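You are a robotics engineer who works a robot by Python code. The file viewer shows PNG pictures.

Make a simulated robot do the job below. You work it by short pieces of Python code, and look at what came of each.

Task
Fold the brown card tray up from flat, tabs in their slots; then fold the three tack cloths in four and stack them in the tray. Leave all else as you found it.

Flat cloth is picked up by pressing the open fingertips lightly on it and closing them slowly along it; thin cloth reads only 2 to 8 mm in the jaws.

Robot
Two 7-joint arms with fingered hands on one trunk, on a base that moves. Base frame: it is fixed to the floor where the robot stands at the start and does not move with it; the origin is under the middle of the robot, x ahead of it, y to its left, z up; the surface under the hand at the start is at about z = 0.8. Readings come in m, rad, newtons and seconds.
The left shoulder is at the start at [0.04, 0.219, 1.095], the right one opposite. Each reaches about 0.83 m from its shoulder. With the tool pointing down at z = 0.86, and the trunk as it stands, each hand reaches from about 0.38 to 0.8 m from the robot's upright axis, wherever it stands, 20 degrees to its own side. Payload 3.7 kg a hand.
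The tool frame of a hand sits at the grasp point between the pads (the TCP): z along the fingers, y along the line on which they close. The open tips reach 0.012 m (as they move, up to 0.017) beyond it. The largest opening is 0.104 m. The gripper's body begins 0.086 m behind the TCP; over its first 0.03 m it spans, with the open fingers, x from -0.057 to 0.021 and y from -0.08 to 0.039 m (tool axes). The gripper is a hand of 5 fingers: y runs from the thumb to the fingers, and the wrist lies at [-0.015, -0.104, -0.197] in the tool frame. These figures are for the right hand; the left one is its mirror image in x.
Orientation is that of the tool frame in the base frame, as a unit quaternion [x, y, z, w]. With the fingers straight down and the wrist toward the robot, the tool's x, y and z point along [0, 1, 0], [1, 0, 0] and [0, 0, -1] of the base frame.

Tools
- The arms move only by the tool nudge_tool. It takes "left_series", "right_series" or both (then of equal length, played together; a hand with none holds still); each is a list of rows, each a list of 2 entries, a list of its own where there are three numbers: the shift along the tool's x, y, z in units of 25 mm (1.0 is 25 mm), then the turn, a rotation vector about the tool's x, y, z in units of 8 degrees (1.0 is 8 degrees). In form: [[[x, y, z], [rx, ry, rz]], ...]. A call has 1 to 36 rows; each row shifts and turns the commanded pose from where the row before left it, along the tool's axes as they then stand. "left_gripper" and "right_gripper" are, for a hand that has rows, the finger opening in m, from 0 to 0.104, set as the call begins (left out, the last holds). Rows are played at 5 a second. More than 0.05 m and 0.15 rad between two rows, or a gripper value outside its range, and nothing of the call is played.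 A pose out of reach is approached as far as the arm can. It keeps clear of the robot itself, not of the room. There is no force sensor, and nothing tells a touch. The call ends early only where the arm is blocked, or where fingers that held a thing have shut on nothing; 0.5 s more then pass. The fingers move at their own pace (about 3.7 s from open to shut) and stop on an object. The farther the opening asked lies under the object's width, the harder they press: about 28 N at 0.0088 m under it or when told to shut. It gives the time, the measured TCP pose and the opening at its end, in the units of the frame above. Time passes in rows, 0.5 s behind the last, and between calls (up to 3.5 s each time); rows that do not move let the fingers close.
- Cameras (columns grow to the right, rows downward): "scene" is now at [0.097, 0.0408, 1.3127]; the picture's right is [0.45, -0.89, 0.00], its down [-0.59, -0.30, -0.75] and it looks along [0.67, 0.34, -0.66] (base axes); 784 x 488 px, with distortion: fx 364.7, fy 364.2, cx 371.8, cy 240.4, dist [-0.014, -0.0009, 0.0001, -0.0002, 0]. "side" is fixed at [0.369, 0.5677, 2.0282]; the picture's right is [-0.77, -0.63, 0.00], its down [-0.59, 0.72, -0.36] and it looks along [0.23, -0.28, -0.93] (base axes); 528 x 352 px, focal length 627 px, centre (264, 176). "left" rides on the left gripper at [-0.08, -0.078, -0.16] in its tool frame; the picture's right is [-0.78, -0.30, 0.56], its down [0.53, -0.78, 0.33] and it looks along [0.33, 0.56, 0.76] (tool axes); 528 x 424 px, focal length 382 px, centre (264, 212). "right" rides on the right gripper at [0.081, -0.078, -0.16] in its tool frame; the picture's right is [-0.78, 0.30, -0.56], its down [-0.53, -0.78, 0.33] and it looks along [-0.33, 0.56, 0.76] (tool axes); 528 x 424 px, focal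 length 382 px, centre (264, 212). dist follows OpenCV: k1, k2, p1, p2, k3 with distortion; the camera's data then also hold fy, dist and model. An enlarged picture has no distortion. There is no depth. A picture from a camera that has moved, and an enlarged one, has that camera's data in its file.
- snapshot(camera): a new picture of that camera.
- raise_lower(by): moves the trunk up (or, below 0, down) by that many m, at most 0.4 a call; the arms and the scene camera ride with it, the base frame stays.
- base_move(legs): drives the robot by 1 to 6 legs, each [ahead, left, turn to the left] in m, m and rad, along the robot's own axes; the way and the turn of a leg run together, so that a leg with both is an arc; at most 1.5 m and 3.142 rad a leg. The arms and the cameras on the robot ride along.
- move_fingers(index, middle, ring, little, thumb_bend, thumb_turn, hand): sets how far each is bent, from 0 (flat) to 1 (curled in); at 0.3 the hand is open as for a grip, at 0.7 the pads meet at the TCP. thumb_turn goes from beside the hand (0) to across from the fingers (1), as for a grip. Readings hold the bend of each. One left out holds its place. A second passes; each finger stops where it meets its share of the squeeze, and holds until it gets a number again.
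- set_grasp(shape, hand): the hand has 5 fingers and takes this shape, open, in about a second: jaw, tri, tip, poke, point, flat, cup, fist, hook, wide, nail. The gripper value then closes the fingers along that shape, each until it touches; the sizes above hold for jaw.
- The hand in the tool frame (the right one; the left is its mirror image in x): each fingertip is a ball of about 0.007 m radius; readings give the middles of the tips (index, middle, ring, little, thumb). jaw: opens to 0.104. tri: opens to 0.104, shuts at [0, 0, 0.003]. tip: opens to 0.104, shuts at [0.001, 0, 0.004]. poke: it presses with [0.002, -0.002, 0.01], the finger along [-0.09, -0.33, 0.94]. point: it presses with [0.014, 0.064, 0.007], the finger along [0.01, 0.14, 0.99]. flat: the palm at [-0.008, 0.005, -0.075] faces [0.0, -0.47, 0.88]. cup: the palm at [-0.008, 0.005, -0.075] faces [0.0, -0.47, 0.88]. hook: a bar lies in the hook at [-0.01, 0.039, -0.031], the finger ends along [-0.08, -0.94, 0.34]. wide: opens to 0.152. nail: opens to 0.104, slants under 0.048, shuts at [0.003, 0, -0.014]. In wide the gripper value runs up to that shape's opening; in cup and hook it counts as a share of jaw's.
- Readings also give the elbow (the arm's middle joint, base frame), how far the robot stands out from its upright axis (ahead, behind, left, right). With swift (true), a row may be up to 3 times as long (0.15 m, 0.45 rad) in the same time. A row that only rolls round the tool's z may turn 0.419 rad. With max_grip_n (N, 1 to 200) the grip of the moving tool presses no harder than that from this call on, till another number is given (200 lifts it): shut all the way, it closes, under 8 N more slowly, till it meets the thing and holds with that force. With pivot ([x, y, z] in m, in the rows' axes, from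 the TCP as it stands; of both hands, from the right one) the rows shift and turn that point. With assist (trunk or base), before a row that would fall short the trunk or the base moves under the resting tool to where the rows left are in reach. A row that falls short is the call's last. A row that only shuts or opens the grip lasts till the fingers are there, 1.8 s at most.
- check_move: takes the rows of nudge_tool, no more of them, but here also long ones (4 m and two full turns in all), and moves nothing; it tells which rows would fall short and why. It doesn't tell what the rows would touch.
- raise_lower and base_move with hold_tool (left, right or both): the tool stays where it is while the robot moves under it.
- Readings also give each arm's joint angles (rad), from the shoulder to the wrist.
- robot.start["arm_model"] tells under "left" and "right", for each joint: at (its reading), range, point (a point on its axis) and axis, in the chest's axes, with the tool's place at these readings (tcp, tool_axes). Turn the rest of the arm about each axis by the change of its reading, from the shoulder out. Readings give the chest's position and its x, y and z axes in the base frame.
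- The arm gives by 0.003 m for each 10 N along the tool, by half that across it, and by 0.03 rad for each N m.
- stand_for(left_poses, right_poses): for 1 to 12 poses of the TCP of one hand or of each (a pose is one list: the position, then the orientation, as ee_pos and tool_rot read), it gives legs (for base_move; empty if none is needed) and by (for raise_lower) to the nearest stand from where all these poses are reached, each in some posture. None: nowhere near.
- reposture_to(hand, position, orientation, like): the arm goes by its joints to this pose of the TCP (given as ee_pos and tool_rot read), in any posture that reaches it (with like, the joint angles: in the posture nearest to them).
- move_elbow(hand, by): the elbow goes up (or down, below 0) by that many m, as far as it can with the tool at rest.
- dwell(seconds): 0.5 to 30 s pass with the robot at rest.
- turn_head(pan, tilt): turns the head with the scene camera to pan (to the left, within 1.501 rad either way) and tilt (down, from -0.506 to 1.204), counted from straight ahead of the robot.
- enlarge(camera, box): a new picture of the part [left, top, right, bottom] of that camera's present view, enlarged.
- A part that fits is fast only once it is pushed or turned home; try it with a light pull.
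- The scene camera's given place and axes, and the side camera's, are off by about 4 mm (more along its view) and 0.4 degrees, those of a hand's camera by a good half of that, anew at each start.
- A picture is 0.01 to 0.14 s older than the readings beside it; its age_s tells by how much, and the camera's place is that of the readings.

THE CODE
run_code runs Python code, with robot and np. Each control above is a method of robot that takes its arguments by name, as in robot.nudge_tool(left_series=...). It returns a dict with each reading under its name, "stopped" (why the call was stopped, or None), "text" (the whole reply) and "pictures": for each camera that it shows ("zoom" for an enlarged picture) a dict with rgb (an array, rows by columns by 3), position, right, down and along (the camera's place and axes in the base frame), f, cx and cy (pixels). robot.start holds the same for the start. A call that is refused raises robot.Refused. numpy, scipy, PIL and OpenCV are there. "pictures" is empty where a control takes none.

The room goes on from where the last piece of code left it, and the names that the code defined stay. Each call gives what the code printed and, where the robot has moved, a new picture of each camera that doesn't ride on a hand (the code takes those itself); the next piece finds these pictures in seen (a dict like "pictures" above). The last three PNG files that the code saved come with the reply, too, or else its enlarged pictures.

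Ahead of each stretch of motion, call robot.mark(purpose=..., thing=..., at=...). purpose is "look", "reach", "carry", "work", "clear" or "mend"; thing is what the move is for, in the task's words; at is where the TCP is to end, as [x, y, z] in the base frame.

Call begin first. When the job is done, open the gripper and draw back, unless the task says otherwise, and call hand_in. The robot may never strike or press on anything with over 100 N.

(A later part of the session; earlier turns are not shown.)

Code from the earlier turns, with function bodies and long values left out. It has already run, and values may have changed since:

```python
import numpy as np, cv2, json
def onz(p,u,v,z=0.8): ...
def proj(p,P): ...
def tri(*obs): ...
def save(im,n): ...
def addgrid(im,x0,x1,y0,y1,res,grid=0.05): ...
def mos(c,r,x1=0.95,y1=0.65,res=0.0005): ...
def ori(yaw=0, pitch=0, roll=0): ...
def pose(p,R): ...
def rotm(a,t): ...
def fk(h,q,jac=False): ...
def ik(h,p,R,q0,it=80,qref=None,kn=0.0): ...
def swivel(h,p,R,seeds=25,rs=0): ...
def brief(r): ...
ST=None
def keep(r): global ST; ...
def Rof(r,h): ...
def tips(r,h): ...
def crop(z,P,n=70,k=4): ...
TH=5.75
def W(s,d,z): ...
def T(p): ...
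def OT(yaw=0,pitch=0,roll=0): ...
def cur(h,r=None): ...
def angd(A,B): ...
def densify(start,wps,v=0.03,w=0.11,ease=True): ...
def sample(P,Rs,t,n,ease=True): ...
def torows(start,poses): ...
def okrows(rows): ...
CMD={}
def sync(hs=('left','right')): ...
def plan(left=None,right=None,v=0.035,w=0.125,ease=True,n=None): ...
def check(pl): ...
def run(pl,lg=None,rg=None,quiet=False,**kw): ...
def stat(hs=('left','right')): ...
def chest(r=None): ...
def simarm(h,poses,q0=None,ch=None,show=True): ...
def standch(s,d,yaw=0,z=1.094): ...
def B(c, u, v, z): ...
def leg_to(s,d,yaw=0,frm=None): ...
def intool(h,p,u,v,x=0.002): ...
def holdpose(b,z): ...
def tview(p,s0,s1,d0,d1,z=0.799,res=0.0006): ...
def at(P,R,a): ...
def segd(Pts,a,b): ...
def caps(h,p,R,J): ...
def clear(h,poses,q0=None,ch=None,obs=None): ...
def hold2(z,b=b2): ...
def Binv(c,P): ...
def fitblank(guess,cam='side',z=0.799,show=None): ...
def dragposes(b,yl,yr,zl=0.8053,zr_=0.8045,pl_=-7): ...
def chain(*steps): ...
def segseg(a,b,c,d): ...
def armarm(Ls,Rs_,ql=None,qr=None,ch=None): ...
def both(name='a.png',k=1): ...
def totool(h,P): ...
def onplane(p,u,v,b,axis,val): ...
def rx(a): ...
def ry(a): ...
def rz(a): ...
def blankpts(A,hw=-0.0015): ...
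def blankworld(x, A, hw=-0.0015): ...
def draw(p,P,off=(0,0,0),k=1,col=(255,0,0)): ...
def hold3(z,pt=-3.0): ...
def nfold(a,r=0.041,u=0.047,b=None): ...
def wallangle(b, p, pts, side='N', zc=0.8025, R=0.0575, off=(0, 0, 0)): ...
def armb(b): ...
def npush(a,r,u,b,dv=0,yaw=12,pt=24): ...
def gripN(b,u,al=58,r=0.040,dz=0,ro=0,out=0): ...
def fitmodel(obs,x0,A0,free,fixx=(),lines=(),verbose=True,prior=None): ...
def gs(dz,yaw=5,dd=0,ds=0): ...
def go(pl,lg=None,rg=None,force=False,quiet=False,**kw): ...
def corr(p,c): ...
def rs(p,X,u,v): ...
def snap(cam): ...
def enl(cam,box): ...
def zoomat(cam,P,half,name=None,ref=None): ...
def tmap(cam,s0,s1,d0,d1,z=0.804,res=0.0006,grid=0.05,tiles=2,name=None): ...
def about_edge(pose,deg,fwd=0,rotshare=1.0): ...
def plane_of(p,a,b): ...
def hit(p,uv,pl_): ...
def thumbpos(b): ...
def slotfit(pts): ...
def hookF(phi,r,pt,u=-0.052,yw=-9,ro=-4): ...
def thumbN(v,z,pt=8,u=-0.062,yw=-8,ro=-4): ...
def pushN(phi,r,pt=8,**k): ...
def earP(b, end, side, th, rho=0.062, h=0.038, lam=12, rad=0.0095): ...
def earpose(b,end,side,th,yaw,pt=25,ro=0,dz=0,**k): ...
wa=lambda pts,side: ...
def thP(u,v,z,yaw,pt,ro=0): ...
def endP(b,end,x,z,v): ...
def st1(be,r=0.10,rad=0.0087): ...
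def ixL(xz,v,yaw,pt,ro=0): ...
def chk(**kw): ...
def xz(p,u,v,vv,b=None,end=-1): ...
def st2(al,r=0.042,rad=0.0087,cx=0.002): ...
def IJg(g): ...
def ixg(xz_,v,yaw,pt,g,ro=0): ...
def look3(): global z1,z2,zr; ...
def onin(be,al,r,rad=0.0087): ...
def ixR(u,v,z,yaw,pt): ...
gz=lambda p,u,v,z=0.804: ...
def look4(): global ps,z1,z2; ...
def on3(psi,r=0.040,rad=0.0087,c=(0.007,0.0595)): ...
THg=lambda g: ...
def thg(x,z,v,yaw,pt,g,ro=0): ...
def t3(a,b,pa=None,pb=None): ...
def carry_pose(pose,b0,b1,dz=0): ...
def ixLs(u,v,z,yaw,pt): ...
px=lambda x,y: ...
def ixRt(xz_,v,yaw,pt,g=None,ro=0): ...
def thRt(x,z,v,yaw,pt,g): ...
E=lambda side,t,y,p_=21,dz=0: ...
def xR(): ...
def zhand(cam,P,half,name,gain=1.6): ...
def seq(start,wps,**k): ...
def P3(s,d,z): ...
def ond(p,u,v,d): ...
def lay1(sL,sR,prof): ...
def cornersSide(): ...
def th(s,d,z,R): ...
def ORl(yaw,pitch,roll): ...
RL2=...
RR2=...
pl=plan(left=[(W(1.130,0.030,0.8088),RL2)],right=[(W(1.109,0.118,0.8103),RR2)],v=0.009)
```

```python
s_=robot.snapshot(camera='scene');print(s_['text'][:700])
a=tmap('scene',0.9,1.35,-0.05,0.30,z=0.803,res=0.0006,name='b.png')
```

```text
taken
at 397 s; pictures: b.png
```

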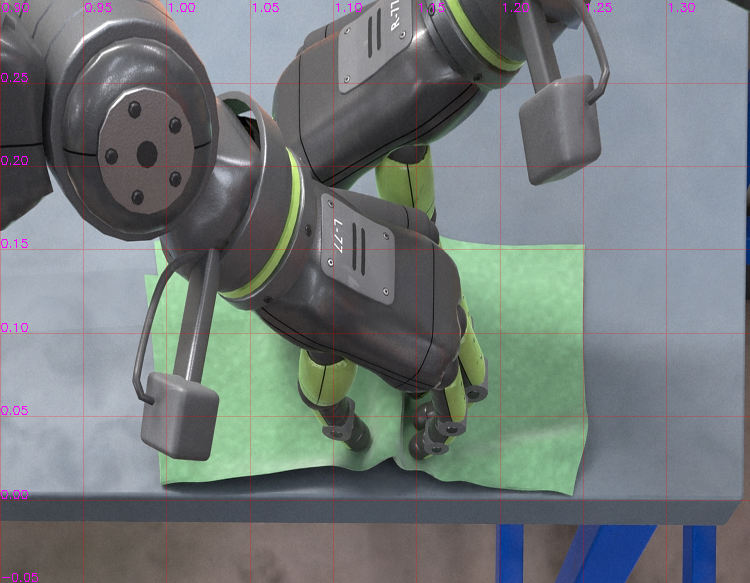

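```python
pl=chain(dict(left=[(W(1.130,0.030,0.821),RL2)],right=[(W(1.109,0.118,0.823),RR2)],n=2),dict(wait=2),dict(left=[(W(1.1225,0.030,0.821),RL2)],right=[(W(1.122,0.118,0.823),RR2)],n=2))
r=go(pl,lg=0.045,rg=0.045)
for h in ('left','right'): print(np.array([T(x) for x in tips(ST,h)]).round(4))
both('a.png');a=tmap('scene',0.9,1.35,-0.05,0.30,z=0.803,res=0.0006,name='b.png')
```

```text
t 398.6 chest z 1.1548
left T [1.1195 0.0294 0.8199] err mm [-3.  -0.6 -1.1] rot err [ 0.2  0.  -0.3] gap 0.0425 bend [0.53, 0.53, 0.53, 0.53, 0.55, 1.0] elb [ 0.763 -0.097  1.107] 
    q [1.421, 0.504, -1.81, 1.649, 1.709, -0.661, -0.602]
right T [1.121  0.1167 0.8228] err mm [-1.  -1.3 -0.2] rot err [-0.3 -0.   0.1] gap 0.0454 bend [0.53, 0.53, 0.53, 0.53, 0.52, 1.0] elb [ 1.413 -0.073  1.092] 
    q [1.372, 0.302, -1.684, 1.054, 2.1, -0.963, -1.031]
[[1.148  0.0234 0.8156]
 [1.1498 0.0414 0.8166]
 [1.1492 0.0558 0.8217]
 [1.1518 0.0708 0.8352]
 [1.0887 0.0299 0.8169]]
[[1.0923 0.1102 0.8196]
 [1.0906 0.1274 0.8177]
 [1.0902 0.1444 0.8215]
 [1.0894 0.1607 0.8333]
 [1.1512 0.1161 0.8195]]
at 399 s; pictures: scene, side, a.png, b.png
```

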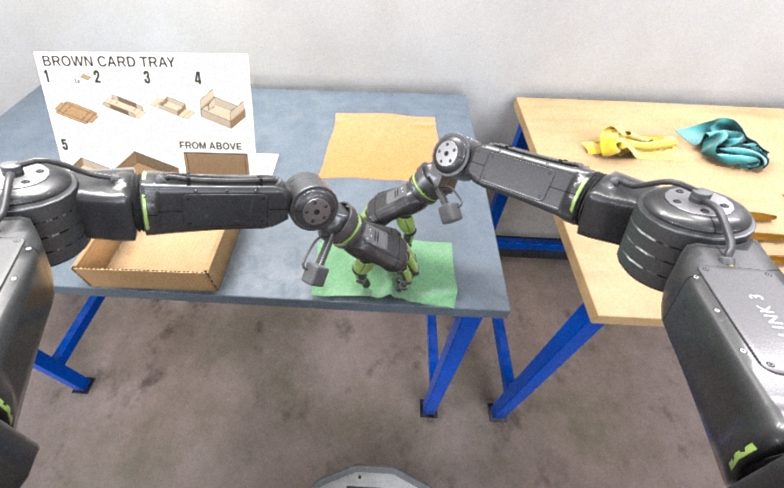

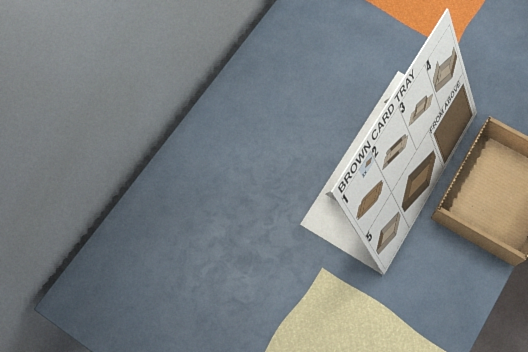

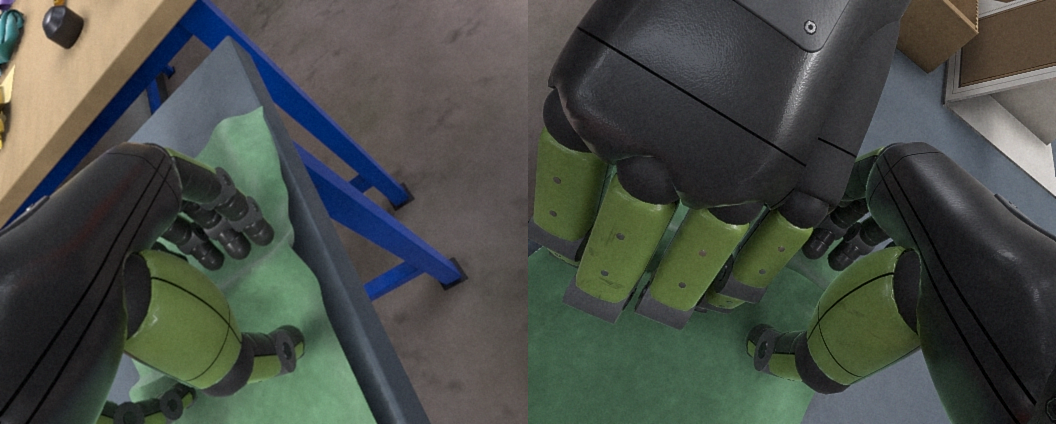

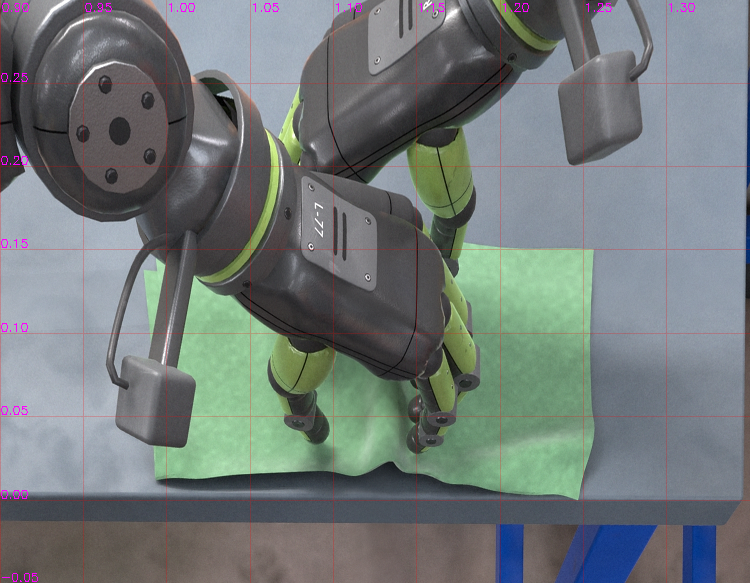

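```python
pl=plan(left=[(W(1.1245,0.029,0.8090),RL2)],right=[(W(1.1245,0.118,0.8108),RR2)],n=2)
r=go(pl,quiet=True)
r=go({'left':[CMD['left']]*9,'right':[CMD['right']]*9},lg=0,rg=0)
for h in ('left','right'): print(np.array([T(x) for x in tips(ST,h)]).round(4))
both('a.png');a=tmap('scene',0.9,1.35,-0.05,0.30,z=0.803,res=0.0006,name='b.png')
```

```text
t 403.4 chest z 1.1547
left T [1.1234 0.0289 0.8132] err mm [-1.1 -0.1  4.2] rot err [-0.  -0.4 -0.3] gap 0.0 bend [0.7, 0.7, 0.71, 0.72, 0.7, 1.0] elb [ 0.767 -0.097  1.102] 
    q [1.401, 0.492, -1.808, 1.632, 1.698, -0.648, -0.607]
right T [1.1223 0.1169 0.8157] err mm [-2.2 -1.1  4.9] rot err [-0.  -0.1  0. ] gap 0.0 bend [0.68, 0.7, 0.72, 0.72, 0.7, 1.0] elb [ 1.411 -0.074  1.086] 
    q [1.351, 0.297, -1.674, 1.03, 2.098, -0.963, -1.056]
[[1.1264 0.0226 0.8085]
 [1.1263 0.0393 0.809 ]
 [1.124  0.0564 0.8142]
 [1.1245 0.0709 0.828 ]
 [1.1115 0.0299 0.8088]]
[[1.1169 0.1095 0.8109]
 [1.1158 0.1253 0.8109]
 [1.1221 0.1454 0.8135]
 [1.121  0.1606 0.8253]
 [1.131  0.1151 0.8111]]
at 403 s; pictures: scene, side, a.png, b.png
```

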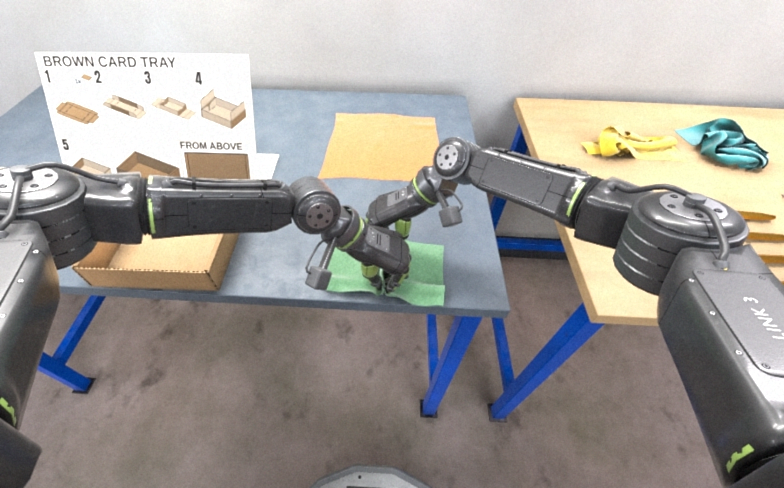

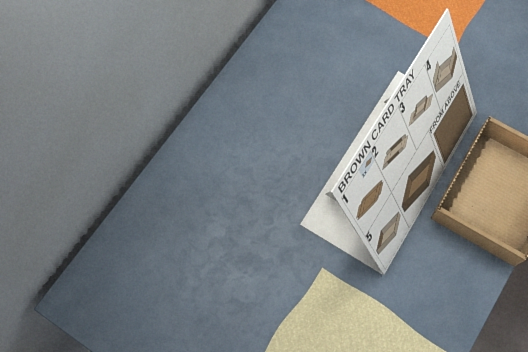

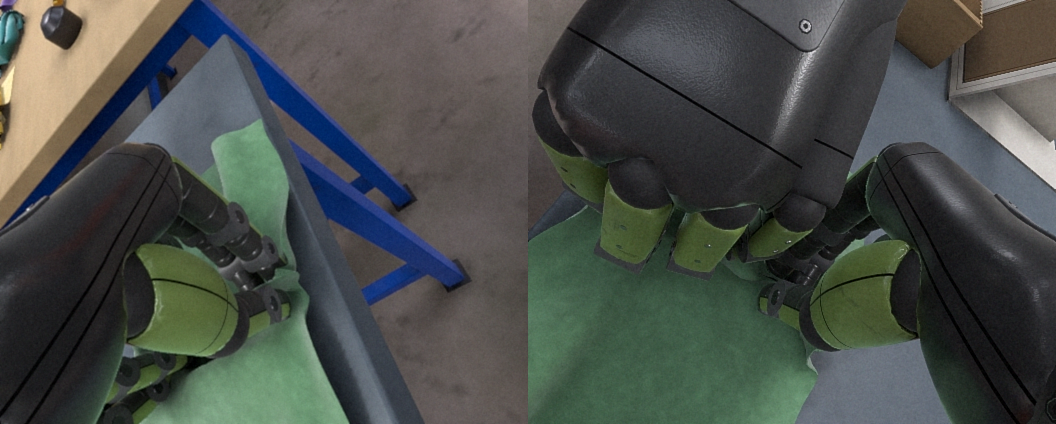

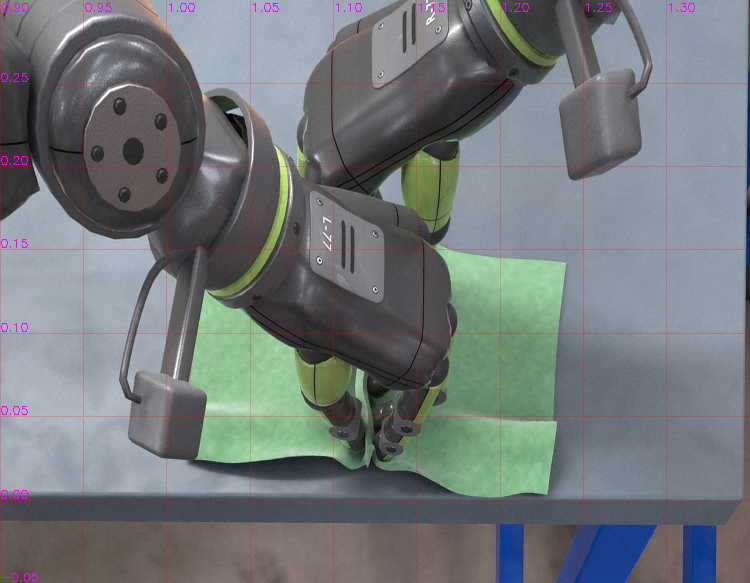

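```python
robot.mark(purpose='work',thing='green tack cloth',at=[float(x) for x in W(1.1235,0.13,1.015)])
pl=plan(left=[(W(1.1255,0.029,0.84),RL2,0.012),(W(1.1255,0.041,1.015),RL2)],right=[(W(1.1235,0.118,0.842),RR2,0.012),(W(1.1235,0.130,1.017),RR2)],v=0.024)
r=go(pl)
both('a.png');z=zoomat('scene',W(1.12,0.08,0.93),60,'b.png')
```

```text
t 406.0 chest z 1.1543
left T [1.1236 0.0408 1.014 ] err mm [-1.9 -0.2 -1. ] rot err [ 0.5 -0.1 -0.3] gap 0.0 bend [0.7, 0.7, 0.71, 0.72, 0.7, 1.0] elb [ 0.76  -0.099  1.202] 
    q [1.738, 0.518, -1.607, 1.677, 1.958, -0.988, -0.52]
right T [1.1214 0.1288 1.0171] err mm [-2.1 -1.2  0.1] rot err [0.1 0.1 0.2] gap 0.0 bend [0.67, 0.71, 0.72, 0.72, 0.7, 1.0] elb [ 1.417 -0.07   1.19 ] 
    q [1.686, 0.316, -1.581, 1.072, 2.19, -1.239, -0.857]
at 407 s; pictures: scene, side, a.png, b.png
```

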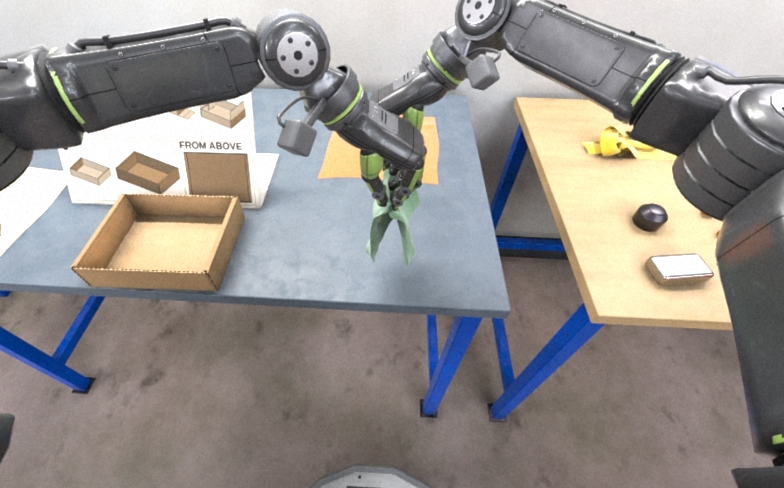

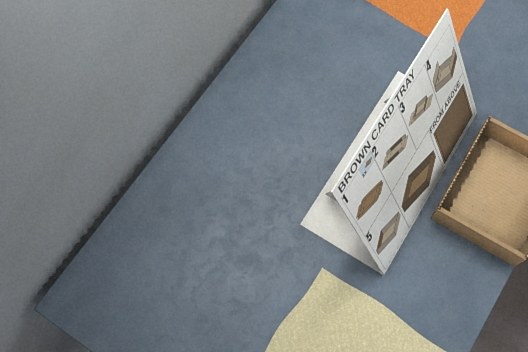

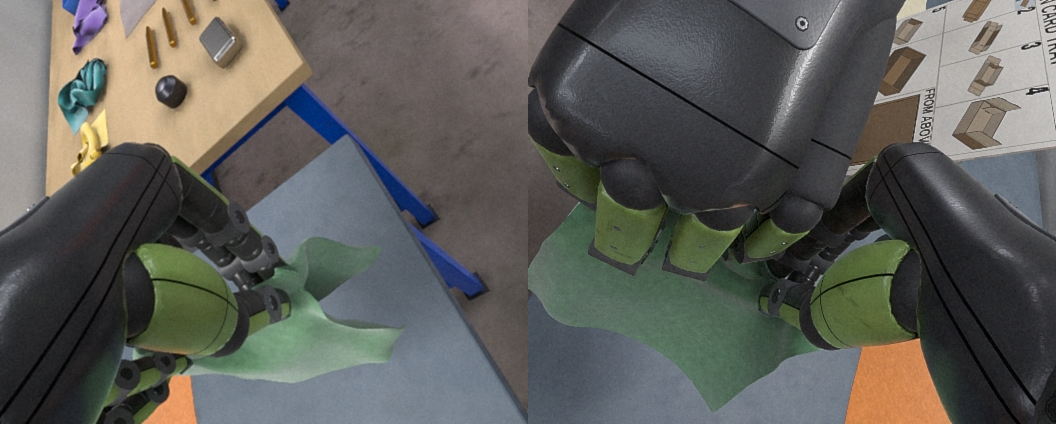

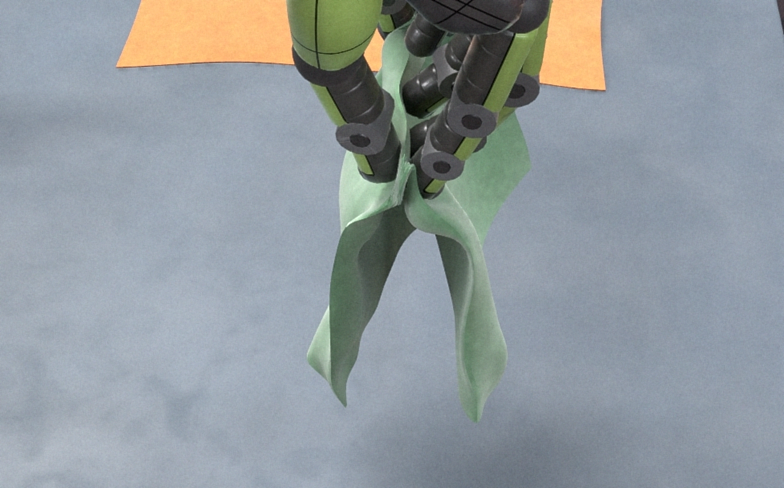

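```python
PL=robot.snapshot(camera='left')['pictures']['left'];PR=robot.snapshot(camera='right')['pictures']['right']
for nm,obs in dict(nl=((z,346,406),(PL,403,328)),nr=((z,478,422),(PL,380,247)),fr=((z,530,170),(PR,714-528,411))).items():
    X,e=tri(*obs);print(nm,T(X).round(3),e)
a=zhand('left',W(1.12,0.05,0.94),130,None)['rgb'];b=zhand('right',W(1.14,0.11,0.94),130,None)['rgb'];save(np.clip(np.hstack([a,b])*1.4,0,255).astype('uint8'),'a.png')
a=tmap('scene',0.55,0.87,-0.03,0.25,z=0.864,res=0.0005,name='b.png')
```

```text
nl [1.103 0.025 0.894] [0.0017, 0.0017]
nr [1.154 0.008 0.911] [0.0016, 0.0016]
fr [1.178 0.156 0.904] [0.0026, 0.0026]
at 408 s; pictures: a.png, b.png
```

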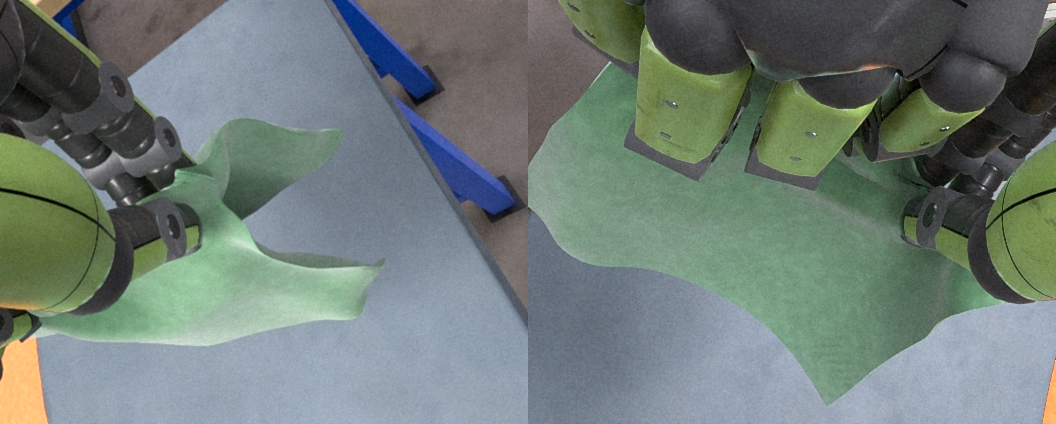

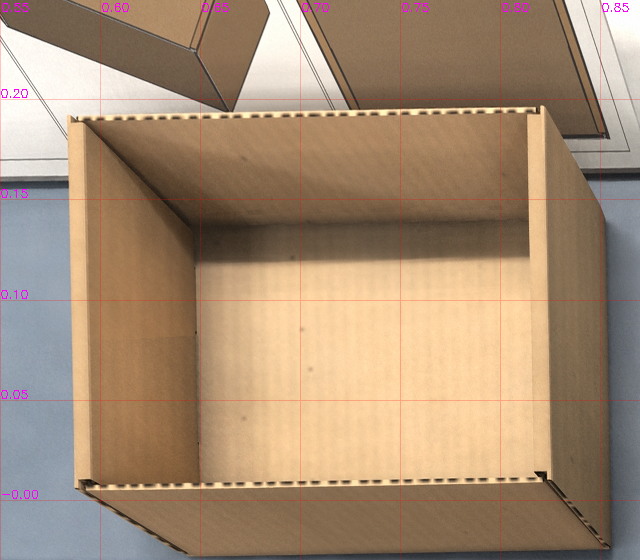

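```python
leg=leg_to(0.738,-0.403,0);print(leg)
robot.mark(purpose='carry',thing='green tack cloth',at=[float(x) for x in W(0.742,0.141,1.017)])
r=keep(robot.base_move(legs=[leg]));sync();print(r['stopped'],T(np.r_[ST['robot x, y, heading'][:2],0]),np.degrees(ST['robot x, y, heading'][2])-TH);stat()
both('a.png');a=tmap('scene',0.55,0.87,-0.03,0.25,z=0.864,res=0.0005,name='b.png')
```

```text
[0.013066887709164685, 0.38080406842190617, -0.004643568010326046]
None [ 0.737  -0.4055  0.    ] 0.38064840789980803
t 410.9 chest z 1.1543
left T [0.7423 0.051  1.0131] err mm [0. 0. 0.] rot err [0. 0. 0.] gap 0.0 bend [0.7, 0.7, 0.71, 0.72, 0.7, 1.0] elb [ 0.377 -0.086  1.201] 
    q [1.735, 0.522, -1.607, 1.681, 1.958, -0.984, -0.52]
right T [0.7405 0.1394 1.0163] err mm [0. 0. 0.] rot err [0. 0. 0.] gap 0.0 bend [0.67, 0.71, 0.72, 0.72, 0.7, 1.0] elb [ 1.036 -0.06   1.19 ] 
    q [1.684, 0.316, -1.583, 1.073, 2.19, -1.237, -0.857]
at 412 s; pictures: scene, side, a.png, b.png
```

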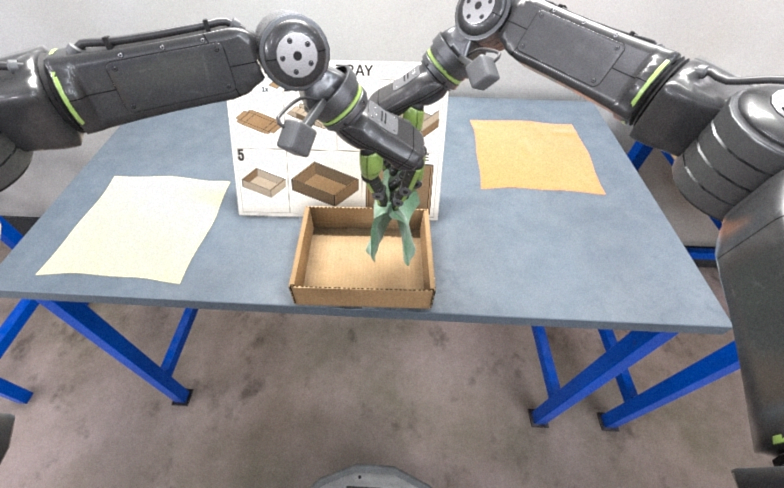

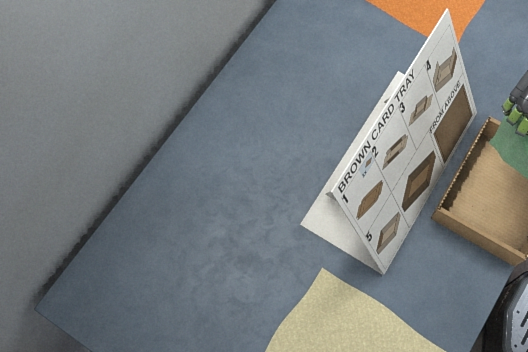

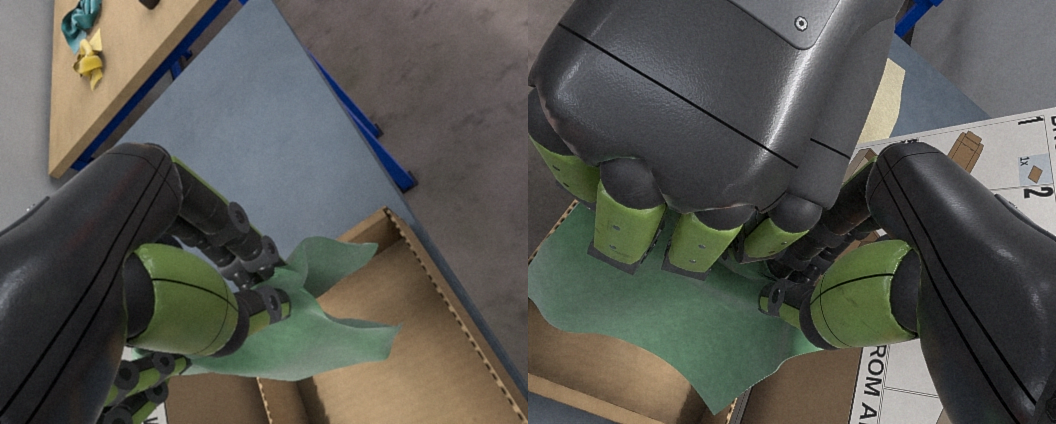

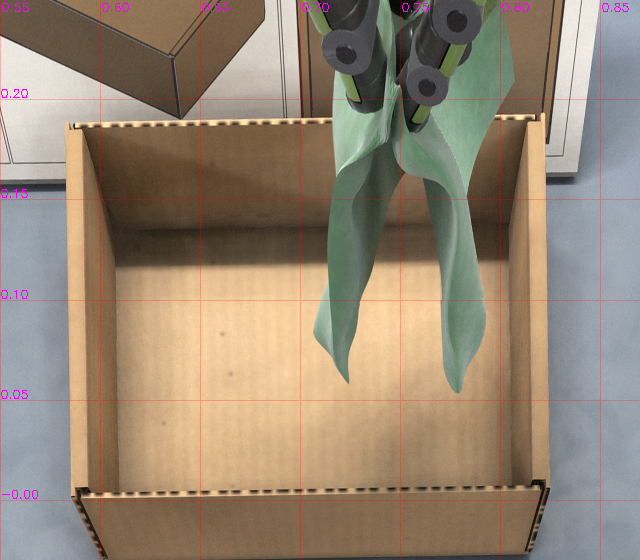

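```python
a=tmap('left',0.66,0.87,-0.03,0.22,z=0.864,res=0.0005,tiles=1,grid=0.02);b=tmap('right',0.66,0.87,-0.03,0.22,z=0.864,res=0.0005,tiles=1,grid=0.02);save(np.hstack([a,b]),'a.png')
SC=0.704
def lay2(prof,sep=0.0885,dz=0.003):
    return dict(left=[(W(SC+u+0.002,d,z),OT(-90,0.7+p,4),v) for u,d,z,p,v in prof],right=[(W(SC+u+0.001,d+sep,z+dz),OT(90,0.9-p,4),v) for u,d,z,p,v in prof])
prof1=[(0.042,0.054,0.965,0,0.02),(0.07,0.054,0.942,0,0.018),(0.128,0.054,0.936,0,0.018)]
prof2=[(0.098,0.052,0.926,4,0.015),(0.065,0.050,0.919,8,0.018),(0.035,0.048,0.907,12,0.018),(0.005,0.045,0.885,12,0.018),(-0.017,0.043,0.857,12,0.016),(-0.028,0.042,0.836,12,0.012),(-0.034,0.042,0.826,12,0.008)]
pl1=plan(**lay2(prof1));plA=chain(lay2(prof1),lay2(prof2));print(len(pl1['left']),len(plA['left']))
armarm(plA['left'],plA['right']);clear('right',plA['right']);clear('left',plA['left'])
print(chk(left=plA['left'][:36],right=plA['right'][:36]))
```

```text
9 24
arm-arm [(('palm', 'palm'), (0.021, 23)), (('palm', 'fing'), (0.026, 23)), (('fing', 'palm'), (0.027, 12)), (('fing', 'fing'), (0.034, 23))]
right board clearance {'upper': 0.335, 'fore': 0.125, 'wrist': 0.105, 'palm': 0.069, 'fing': 0.04, 'cam': 0.169} lowest elbow 1.11 max err 0.0001 limit margin 0.37
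left board clearance {'upper': 0.358, 'fore': 0.202, 'wrist': 0.183, 'palm': 0.157, 'fing': 0.129, 'cam': 0.243} lowest elbow 1.07 max err 0.0001 limit margin 0.66
every row is in reach
at 412 s; pictures: scene, side, a.png
```

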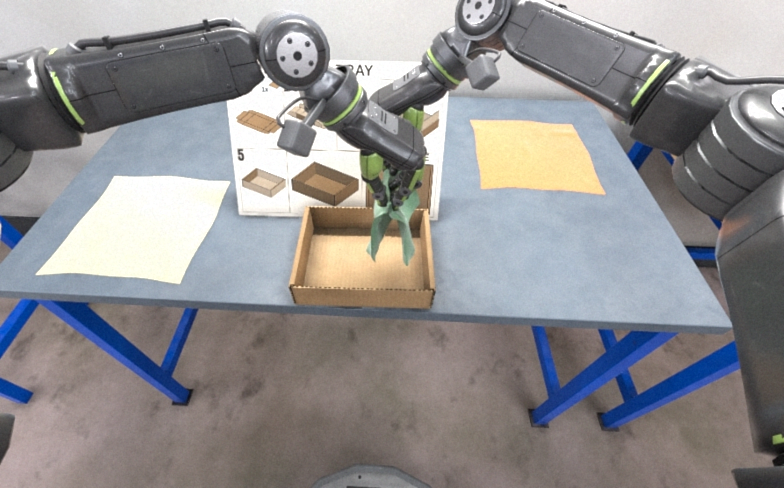

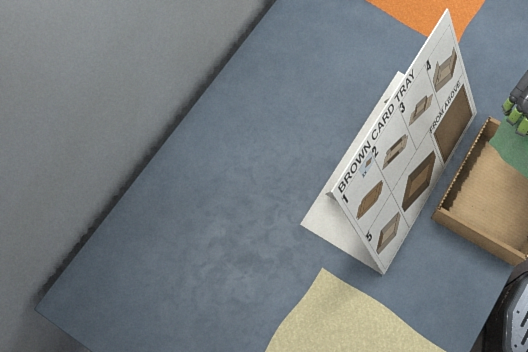

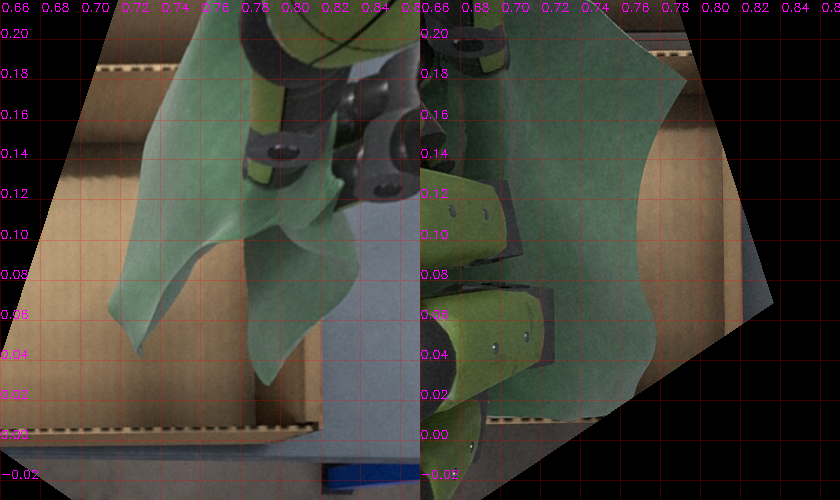

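```python
robot.mark(purpose='carry',thing='green tack cloth',at=[float(x) for x in W(SC-0.034,0.1305,0.829)])
r=go(pl1)
both('a.png');z=zoomat('scene',W(0.76,0.08,0.87),75,'b.png')
```

```text
t 415.1 chest z 1.1527
left T [0.8347 0.0534 0.9365] err mm [ 0.7 -0.6  0.5] rot err [ 0.2  0.1 -0.1] gap 0.0 bend [0.7, 0.7, 0.71, 0.72, 0.7, 1.0] elb [ 0.457 -0.056  1.166] 
    q [1.62, 0.258, -1.693, 1.529, 1.803, -0.826, -0.414]
right T [0.8346 0.142  0.9391] err mm [ 1.6 -0.5  0.1] rot err [-0.   0.1 -0.1] gap 0.0 bend [0.67, 0.71, 0.72, 0.72, 0.7, 1.0] elb [ 1.097 -0.081  1.145] 
    q [1.541, 0.524, -1.578, 1.15, 2.154, -1.222, -1.033]
at 415 s; pictures: scene, side, a.png, b.png
```

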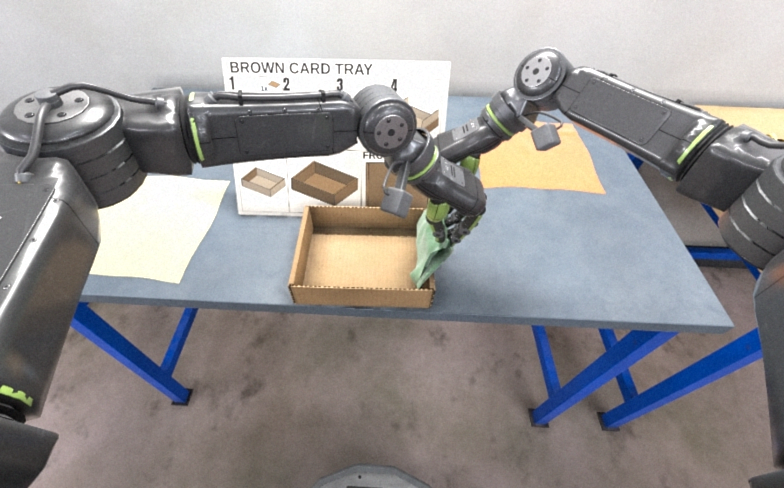

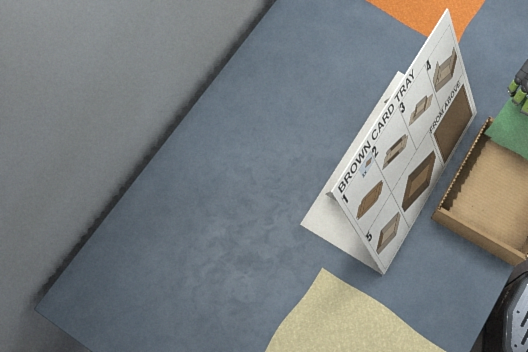

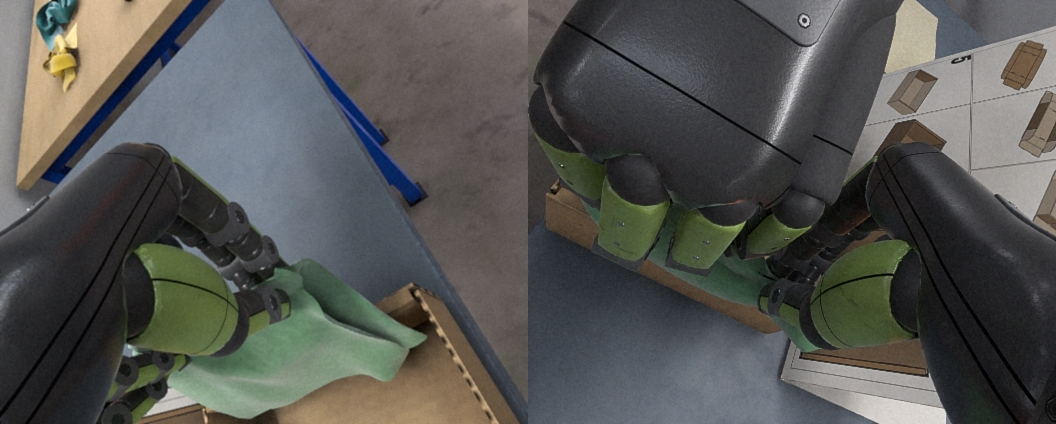

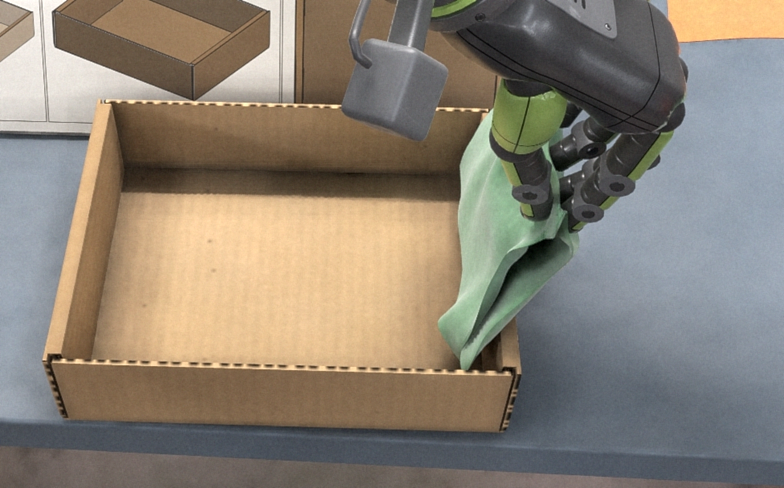

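```python
PL=robot.snapshot(camera='left')['pictures']['left']
for nm,obs in dict(n=((z,466,369),(PL,427,338)),n2=((z,439,322),(PL,389,380)),f=((z,459,170),(PL,250,418))).items():
    X,e=tri(*obs);print(nm,T(X).round(3),e)
a=zhand('left',W(0.8,0.07,0.84),110,'a.png');z2=zoomat('side',W(0.79,0.12,0.85),45,'b.png')
```

```text
n [0.798 0.019 0.846] [0.0021, 0.0021]
n2 [0.786 0.054 0.837] [0.0012, 0.0012]
f [0.804 0.186 0.816] [0.0002, 0.0002]
at 415 s; pictures: a.png, b.png
```

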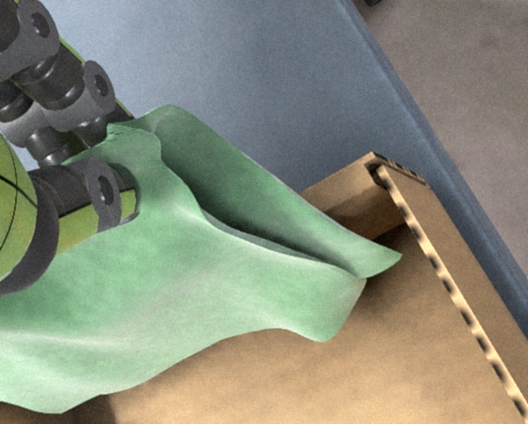

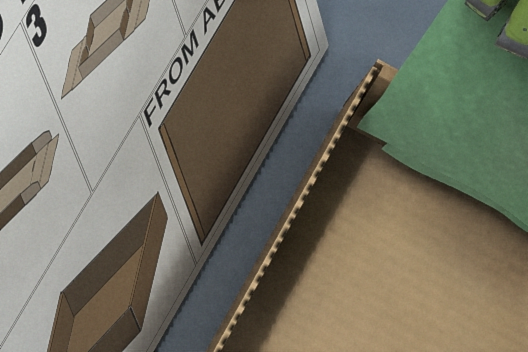

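```python
prof2a=[(0.106,0.049,0.921,3,0.012),(0.07,0.047,0.918,8,0.016),(0.035,0.046,0.907,12,0.018),(0.005,0.045,0.885,12,0.018)]
pl=plan(**lay2(prof2a))
r=go(pl)
both('a.png');z=zoomat('scene',W(0.72,0.08,0.85),75,'b.png');z2=zoomat('side',W(0.76,0.12,0.83),45,'c.png')
```

```text
t 417.8 chest z 1.1584
left T [0.7104 0.0449 0.8855] err mm [-0.6 -0.1  0.5] rot err [0.1 0.  0.1] gap 0.0 bend [0.7, 0.7, 0.71, 0.72, 0.7, 1.0] elb [ 0.327 -0.121  1.101] 
    q [1.34, 0.707, -1.585, 1.73, 1.93, -0.709, -0.859]
right T [0.7095 0.1338 0.8879] err mm [-0.5  0.3 -0.1] rot err [-0.1 -0.  -0.3] gap 0.0 bend [0.67, 0.71, 0.72, 0.72, 0.7, 1.0] elb [ 0.976 -0.049  1.144] 
    q [1.534, 0.124, -1.723, 0.956, 2.009, -1.145, -0.827]
at 419 s; pictures: scene, side, a.png, b.png, c.png
```

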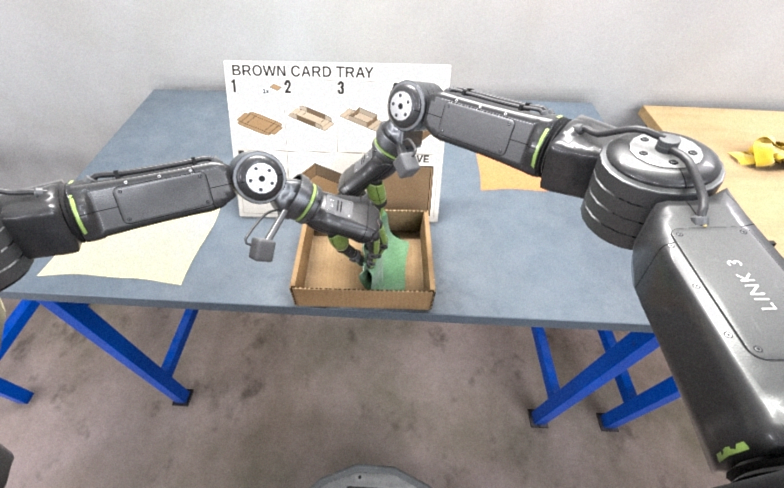

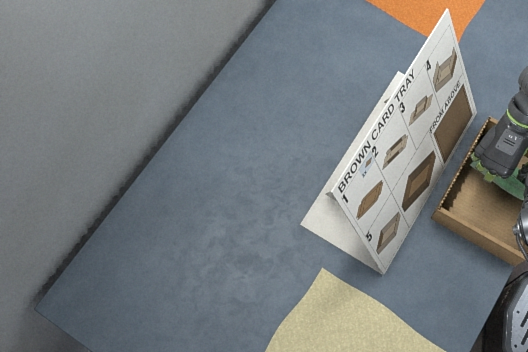

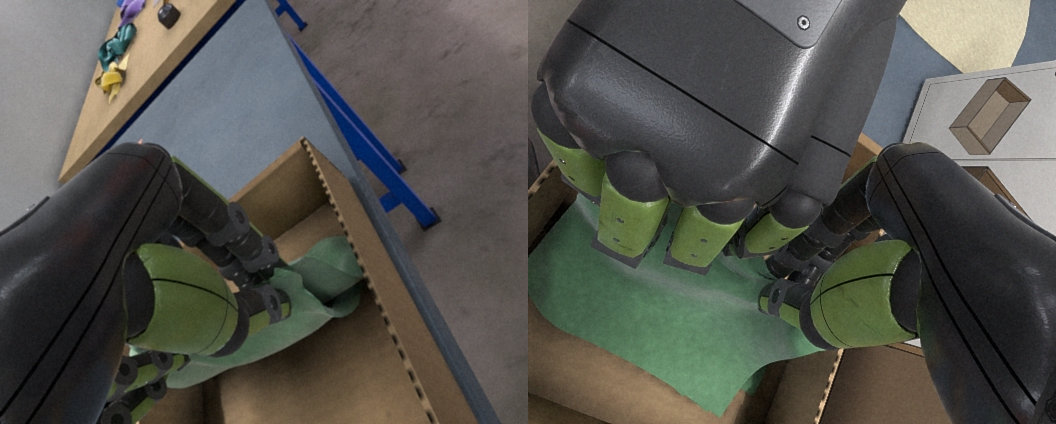

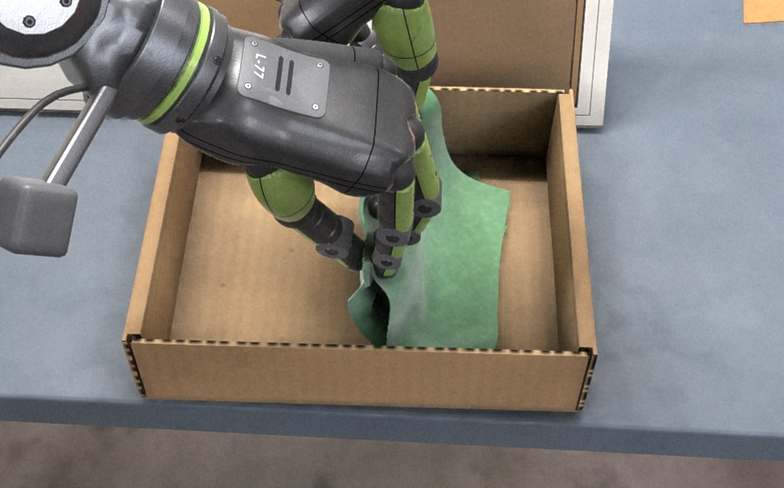

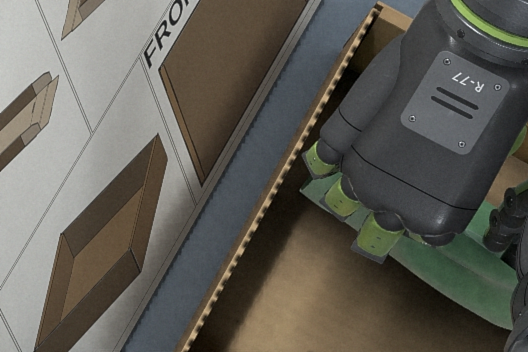

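```python
prof2b=[(-0.02,0.042,0.86,12,0.014),(-0.032,0.041,0.838,12,0.012),(-0.038,0.041,0.827,12,0.008)]
pl=plan(**lay2(prof2b))
r=go(pl)
both('a.png');z=zoomat('scene',W(0.72,0.08,0.85),75,'b.png');z2=zoomat('side',W(0.70,0.12,0.83),45,'c.png')
```

```text
t 424.6 chest z 1.1548
left T [0.6669 0.0409 0.8279] err mm [-1.1 -0.1  0.9] rot err [-0.1  0.   0.2] gap 0.0 bend [0.7, 0.7, 0.71, 0.72, 0.7, 1.0] elb [ 0.308 -0.145  1.073] 
    q [1.216, 0.789, -1.583, 1.682, 2.0, -0.693, -1.082]
right T [0.6656 0.1297 0.8304] err mm [-1.4  0.2  0.4] rot err [-0.1 -0.  -0.3] gap 0.0 bend [0.67, 0.71, 0.72, 0.72, 0.7, 1.0] elb [ 0.927 -0.053  1.105] 
    q [1.421, -0.031, -1.719, 0.773, 1.96, -1.096, -0.866]
at 425 s; pictures: scene, side, a.png, b.png, c.png
```

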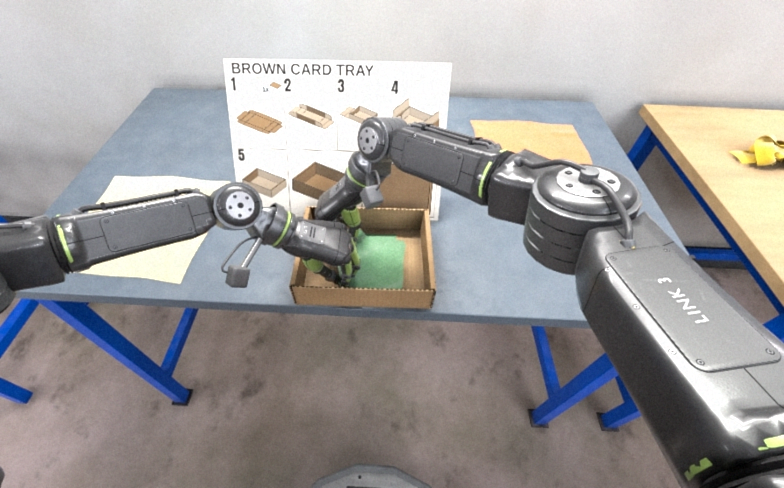

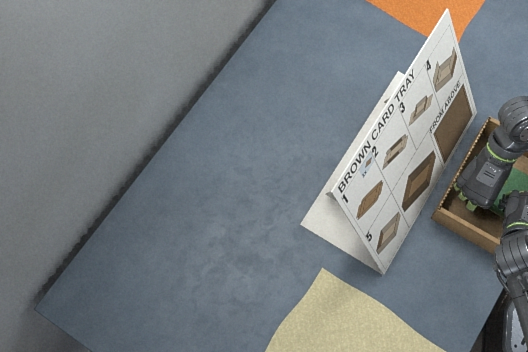

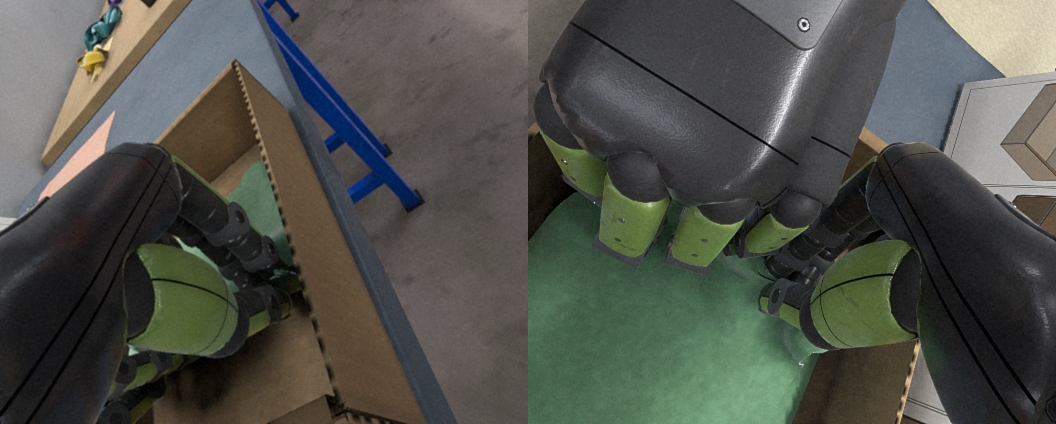

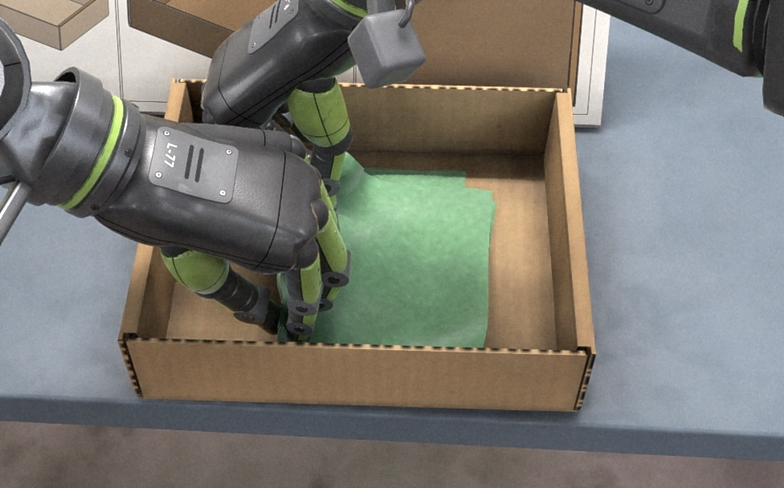

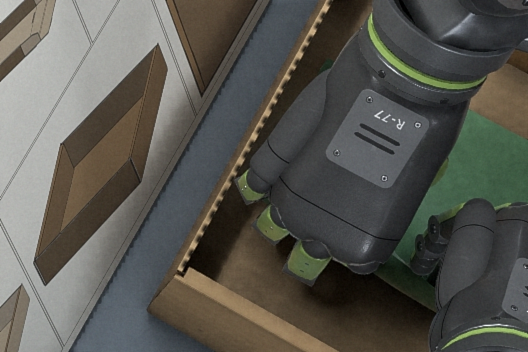

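```python
robot.mark(purpose='clear',thing='green tack cloth',at=[float(x) for x in W(0.67,0.13,0.90)])
pl=chain(dict(wait=5),lay2([(-0.040,0.041,0.85,10,0.01),(-0.042,0.041,0.895,4,0.018)]))
r=go(pl,lg=0.028,rg=0.028)
both('a.png');z=zoomat('scene',W(0.70,0.08,0.85),75,'b.png');z2=zoomat('side',W(0.70,0.12,0.83),45,'c.png')
```

```text
t 428.8 chest z 1.1546
left T [0.6653 0.0406 0.8956] err mm [ 1.3 -0.4  0.6] rot err [0.1 0.1 0. ] gap 0.0284 bend [0.59, 0.59, 0.59, 0.59, 0.59, 1.0] elb [ 0.31  -0.13   1.126] 
    q [1.457, 0.777, -1.641, 1.789, 1.883, -0.82, -0.771]
right T [0.6636 0.1298 0.8981] err mm [0.6 0.3 0.1] rot err [-0.  -0.1 -0. ] gap 0.0283 bend [0.59, 0.59, 0.59, 0.59, 0.59, 1.0] elb [ 0.967 -0.05   1.118] 
    q [1.452, 0.094, -1.538, 0.949, 1.93, -1.129, -0.81]
at 429 s; pictures: scene, side, a.png, b.png, c.png
```

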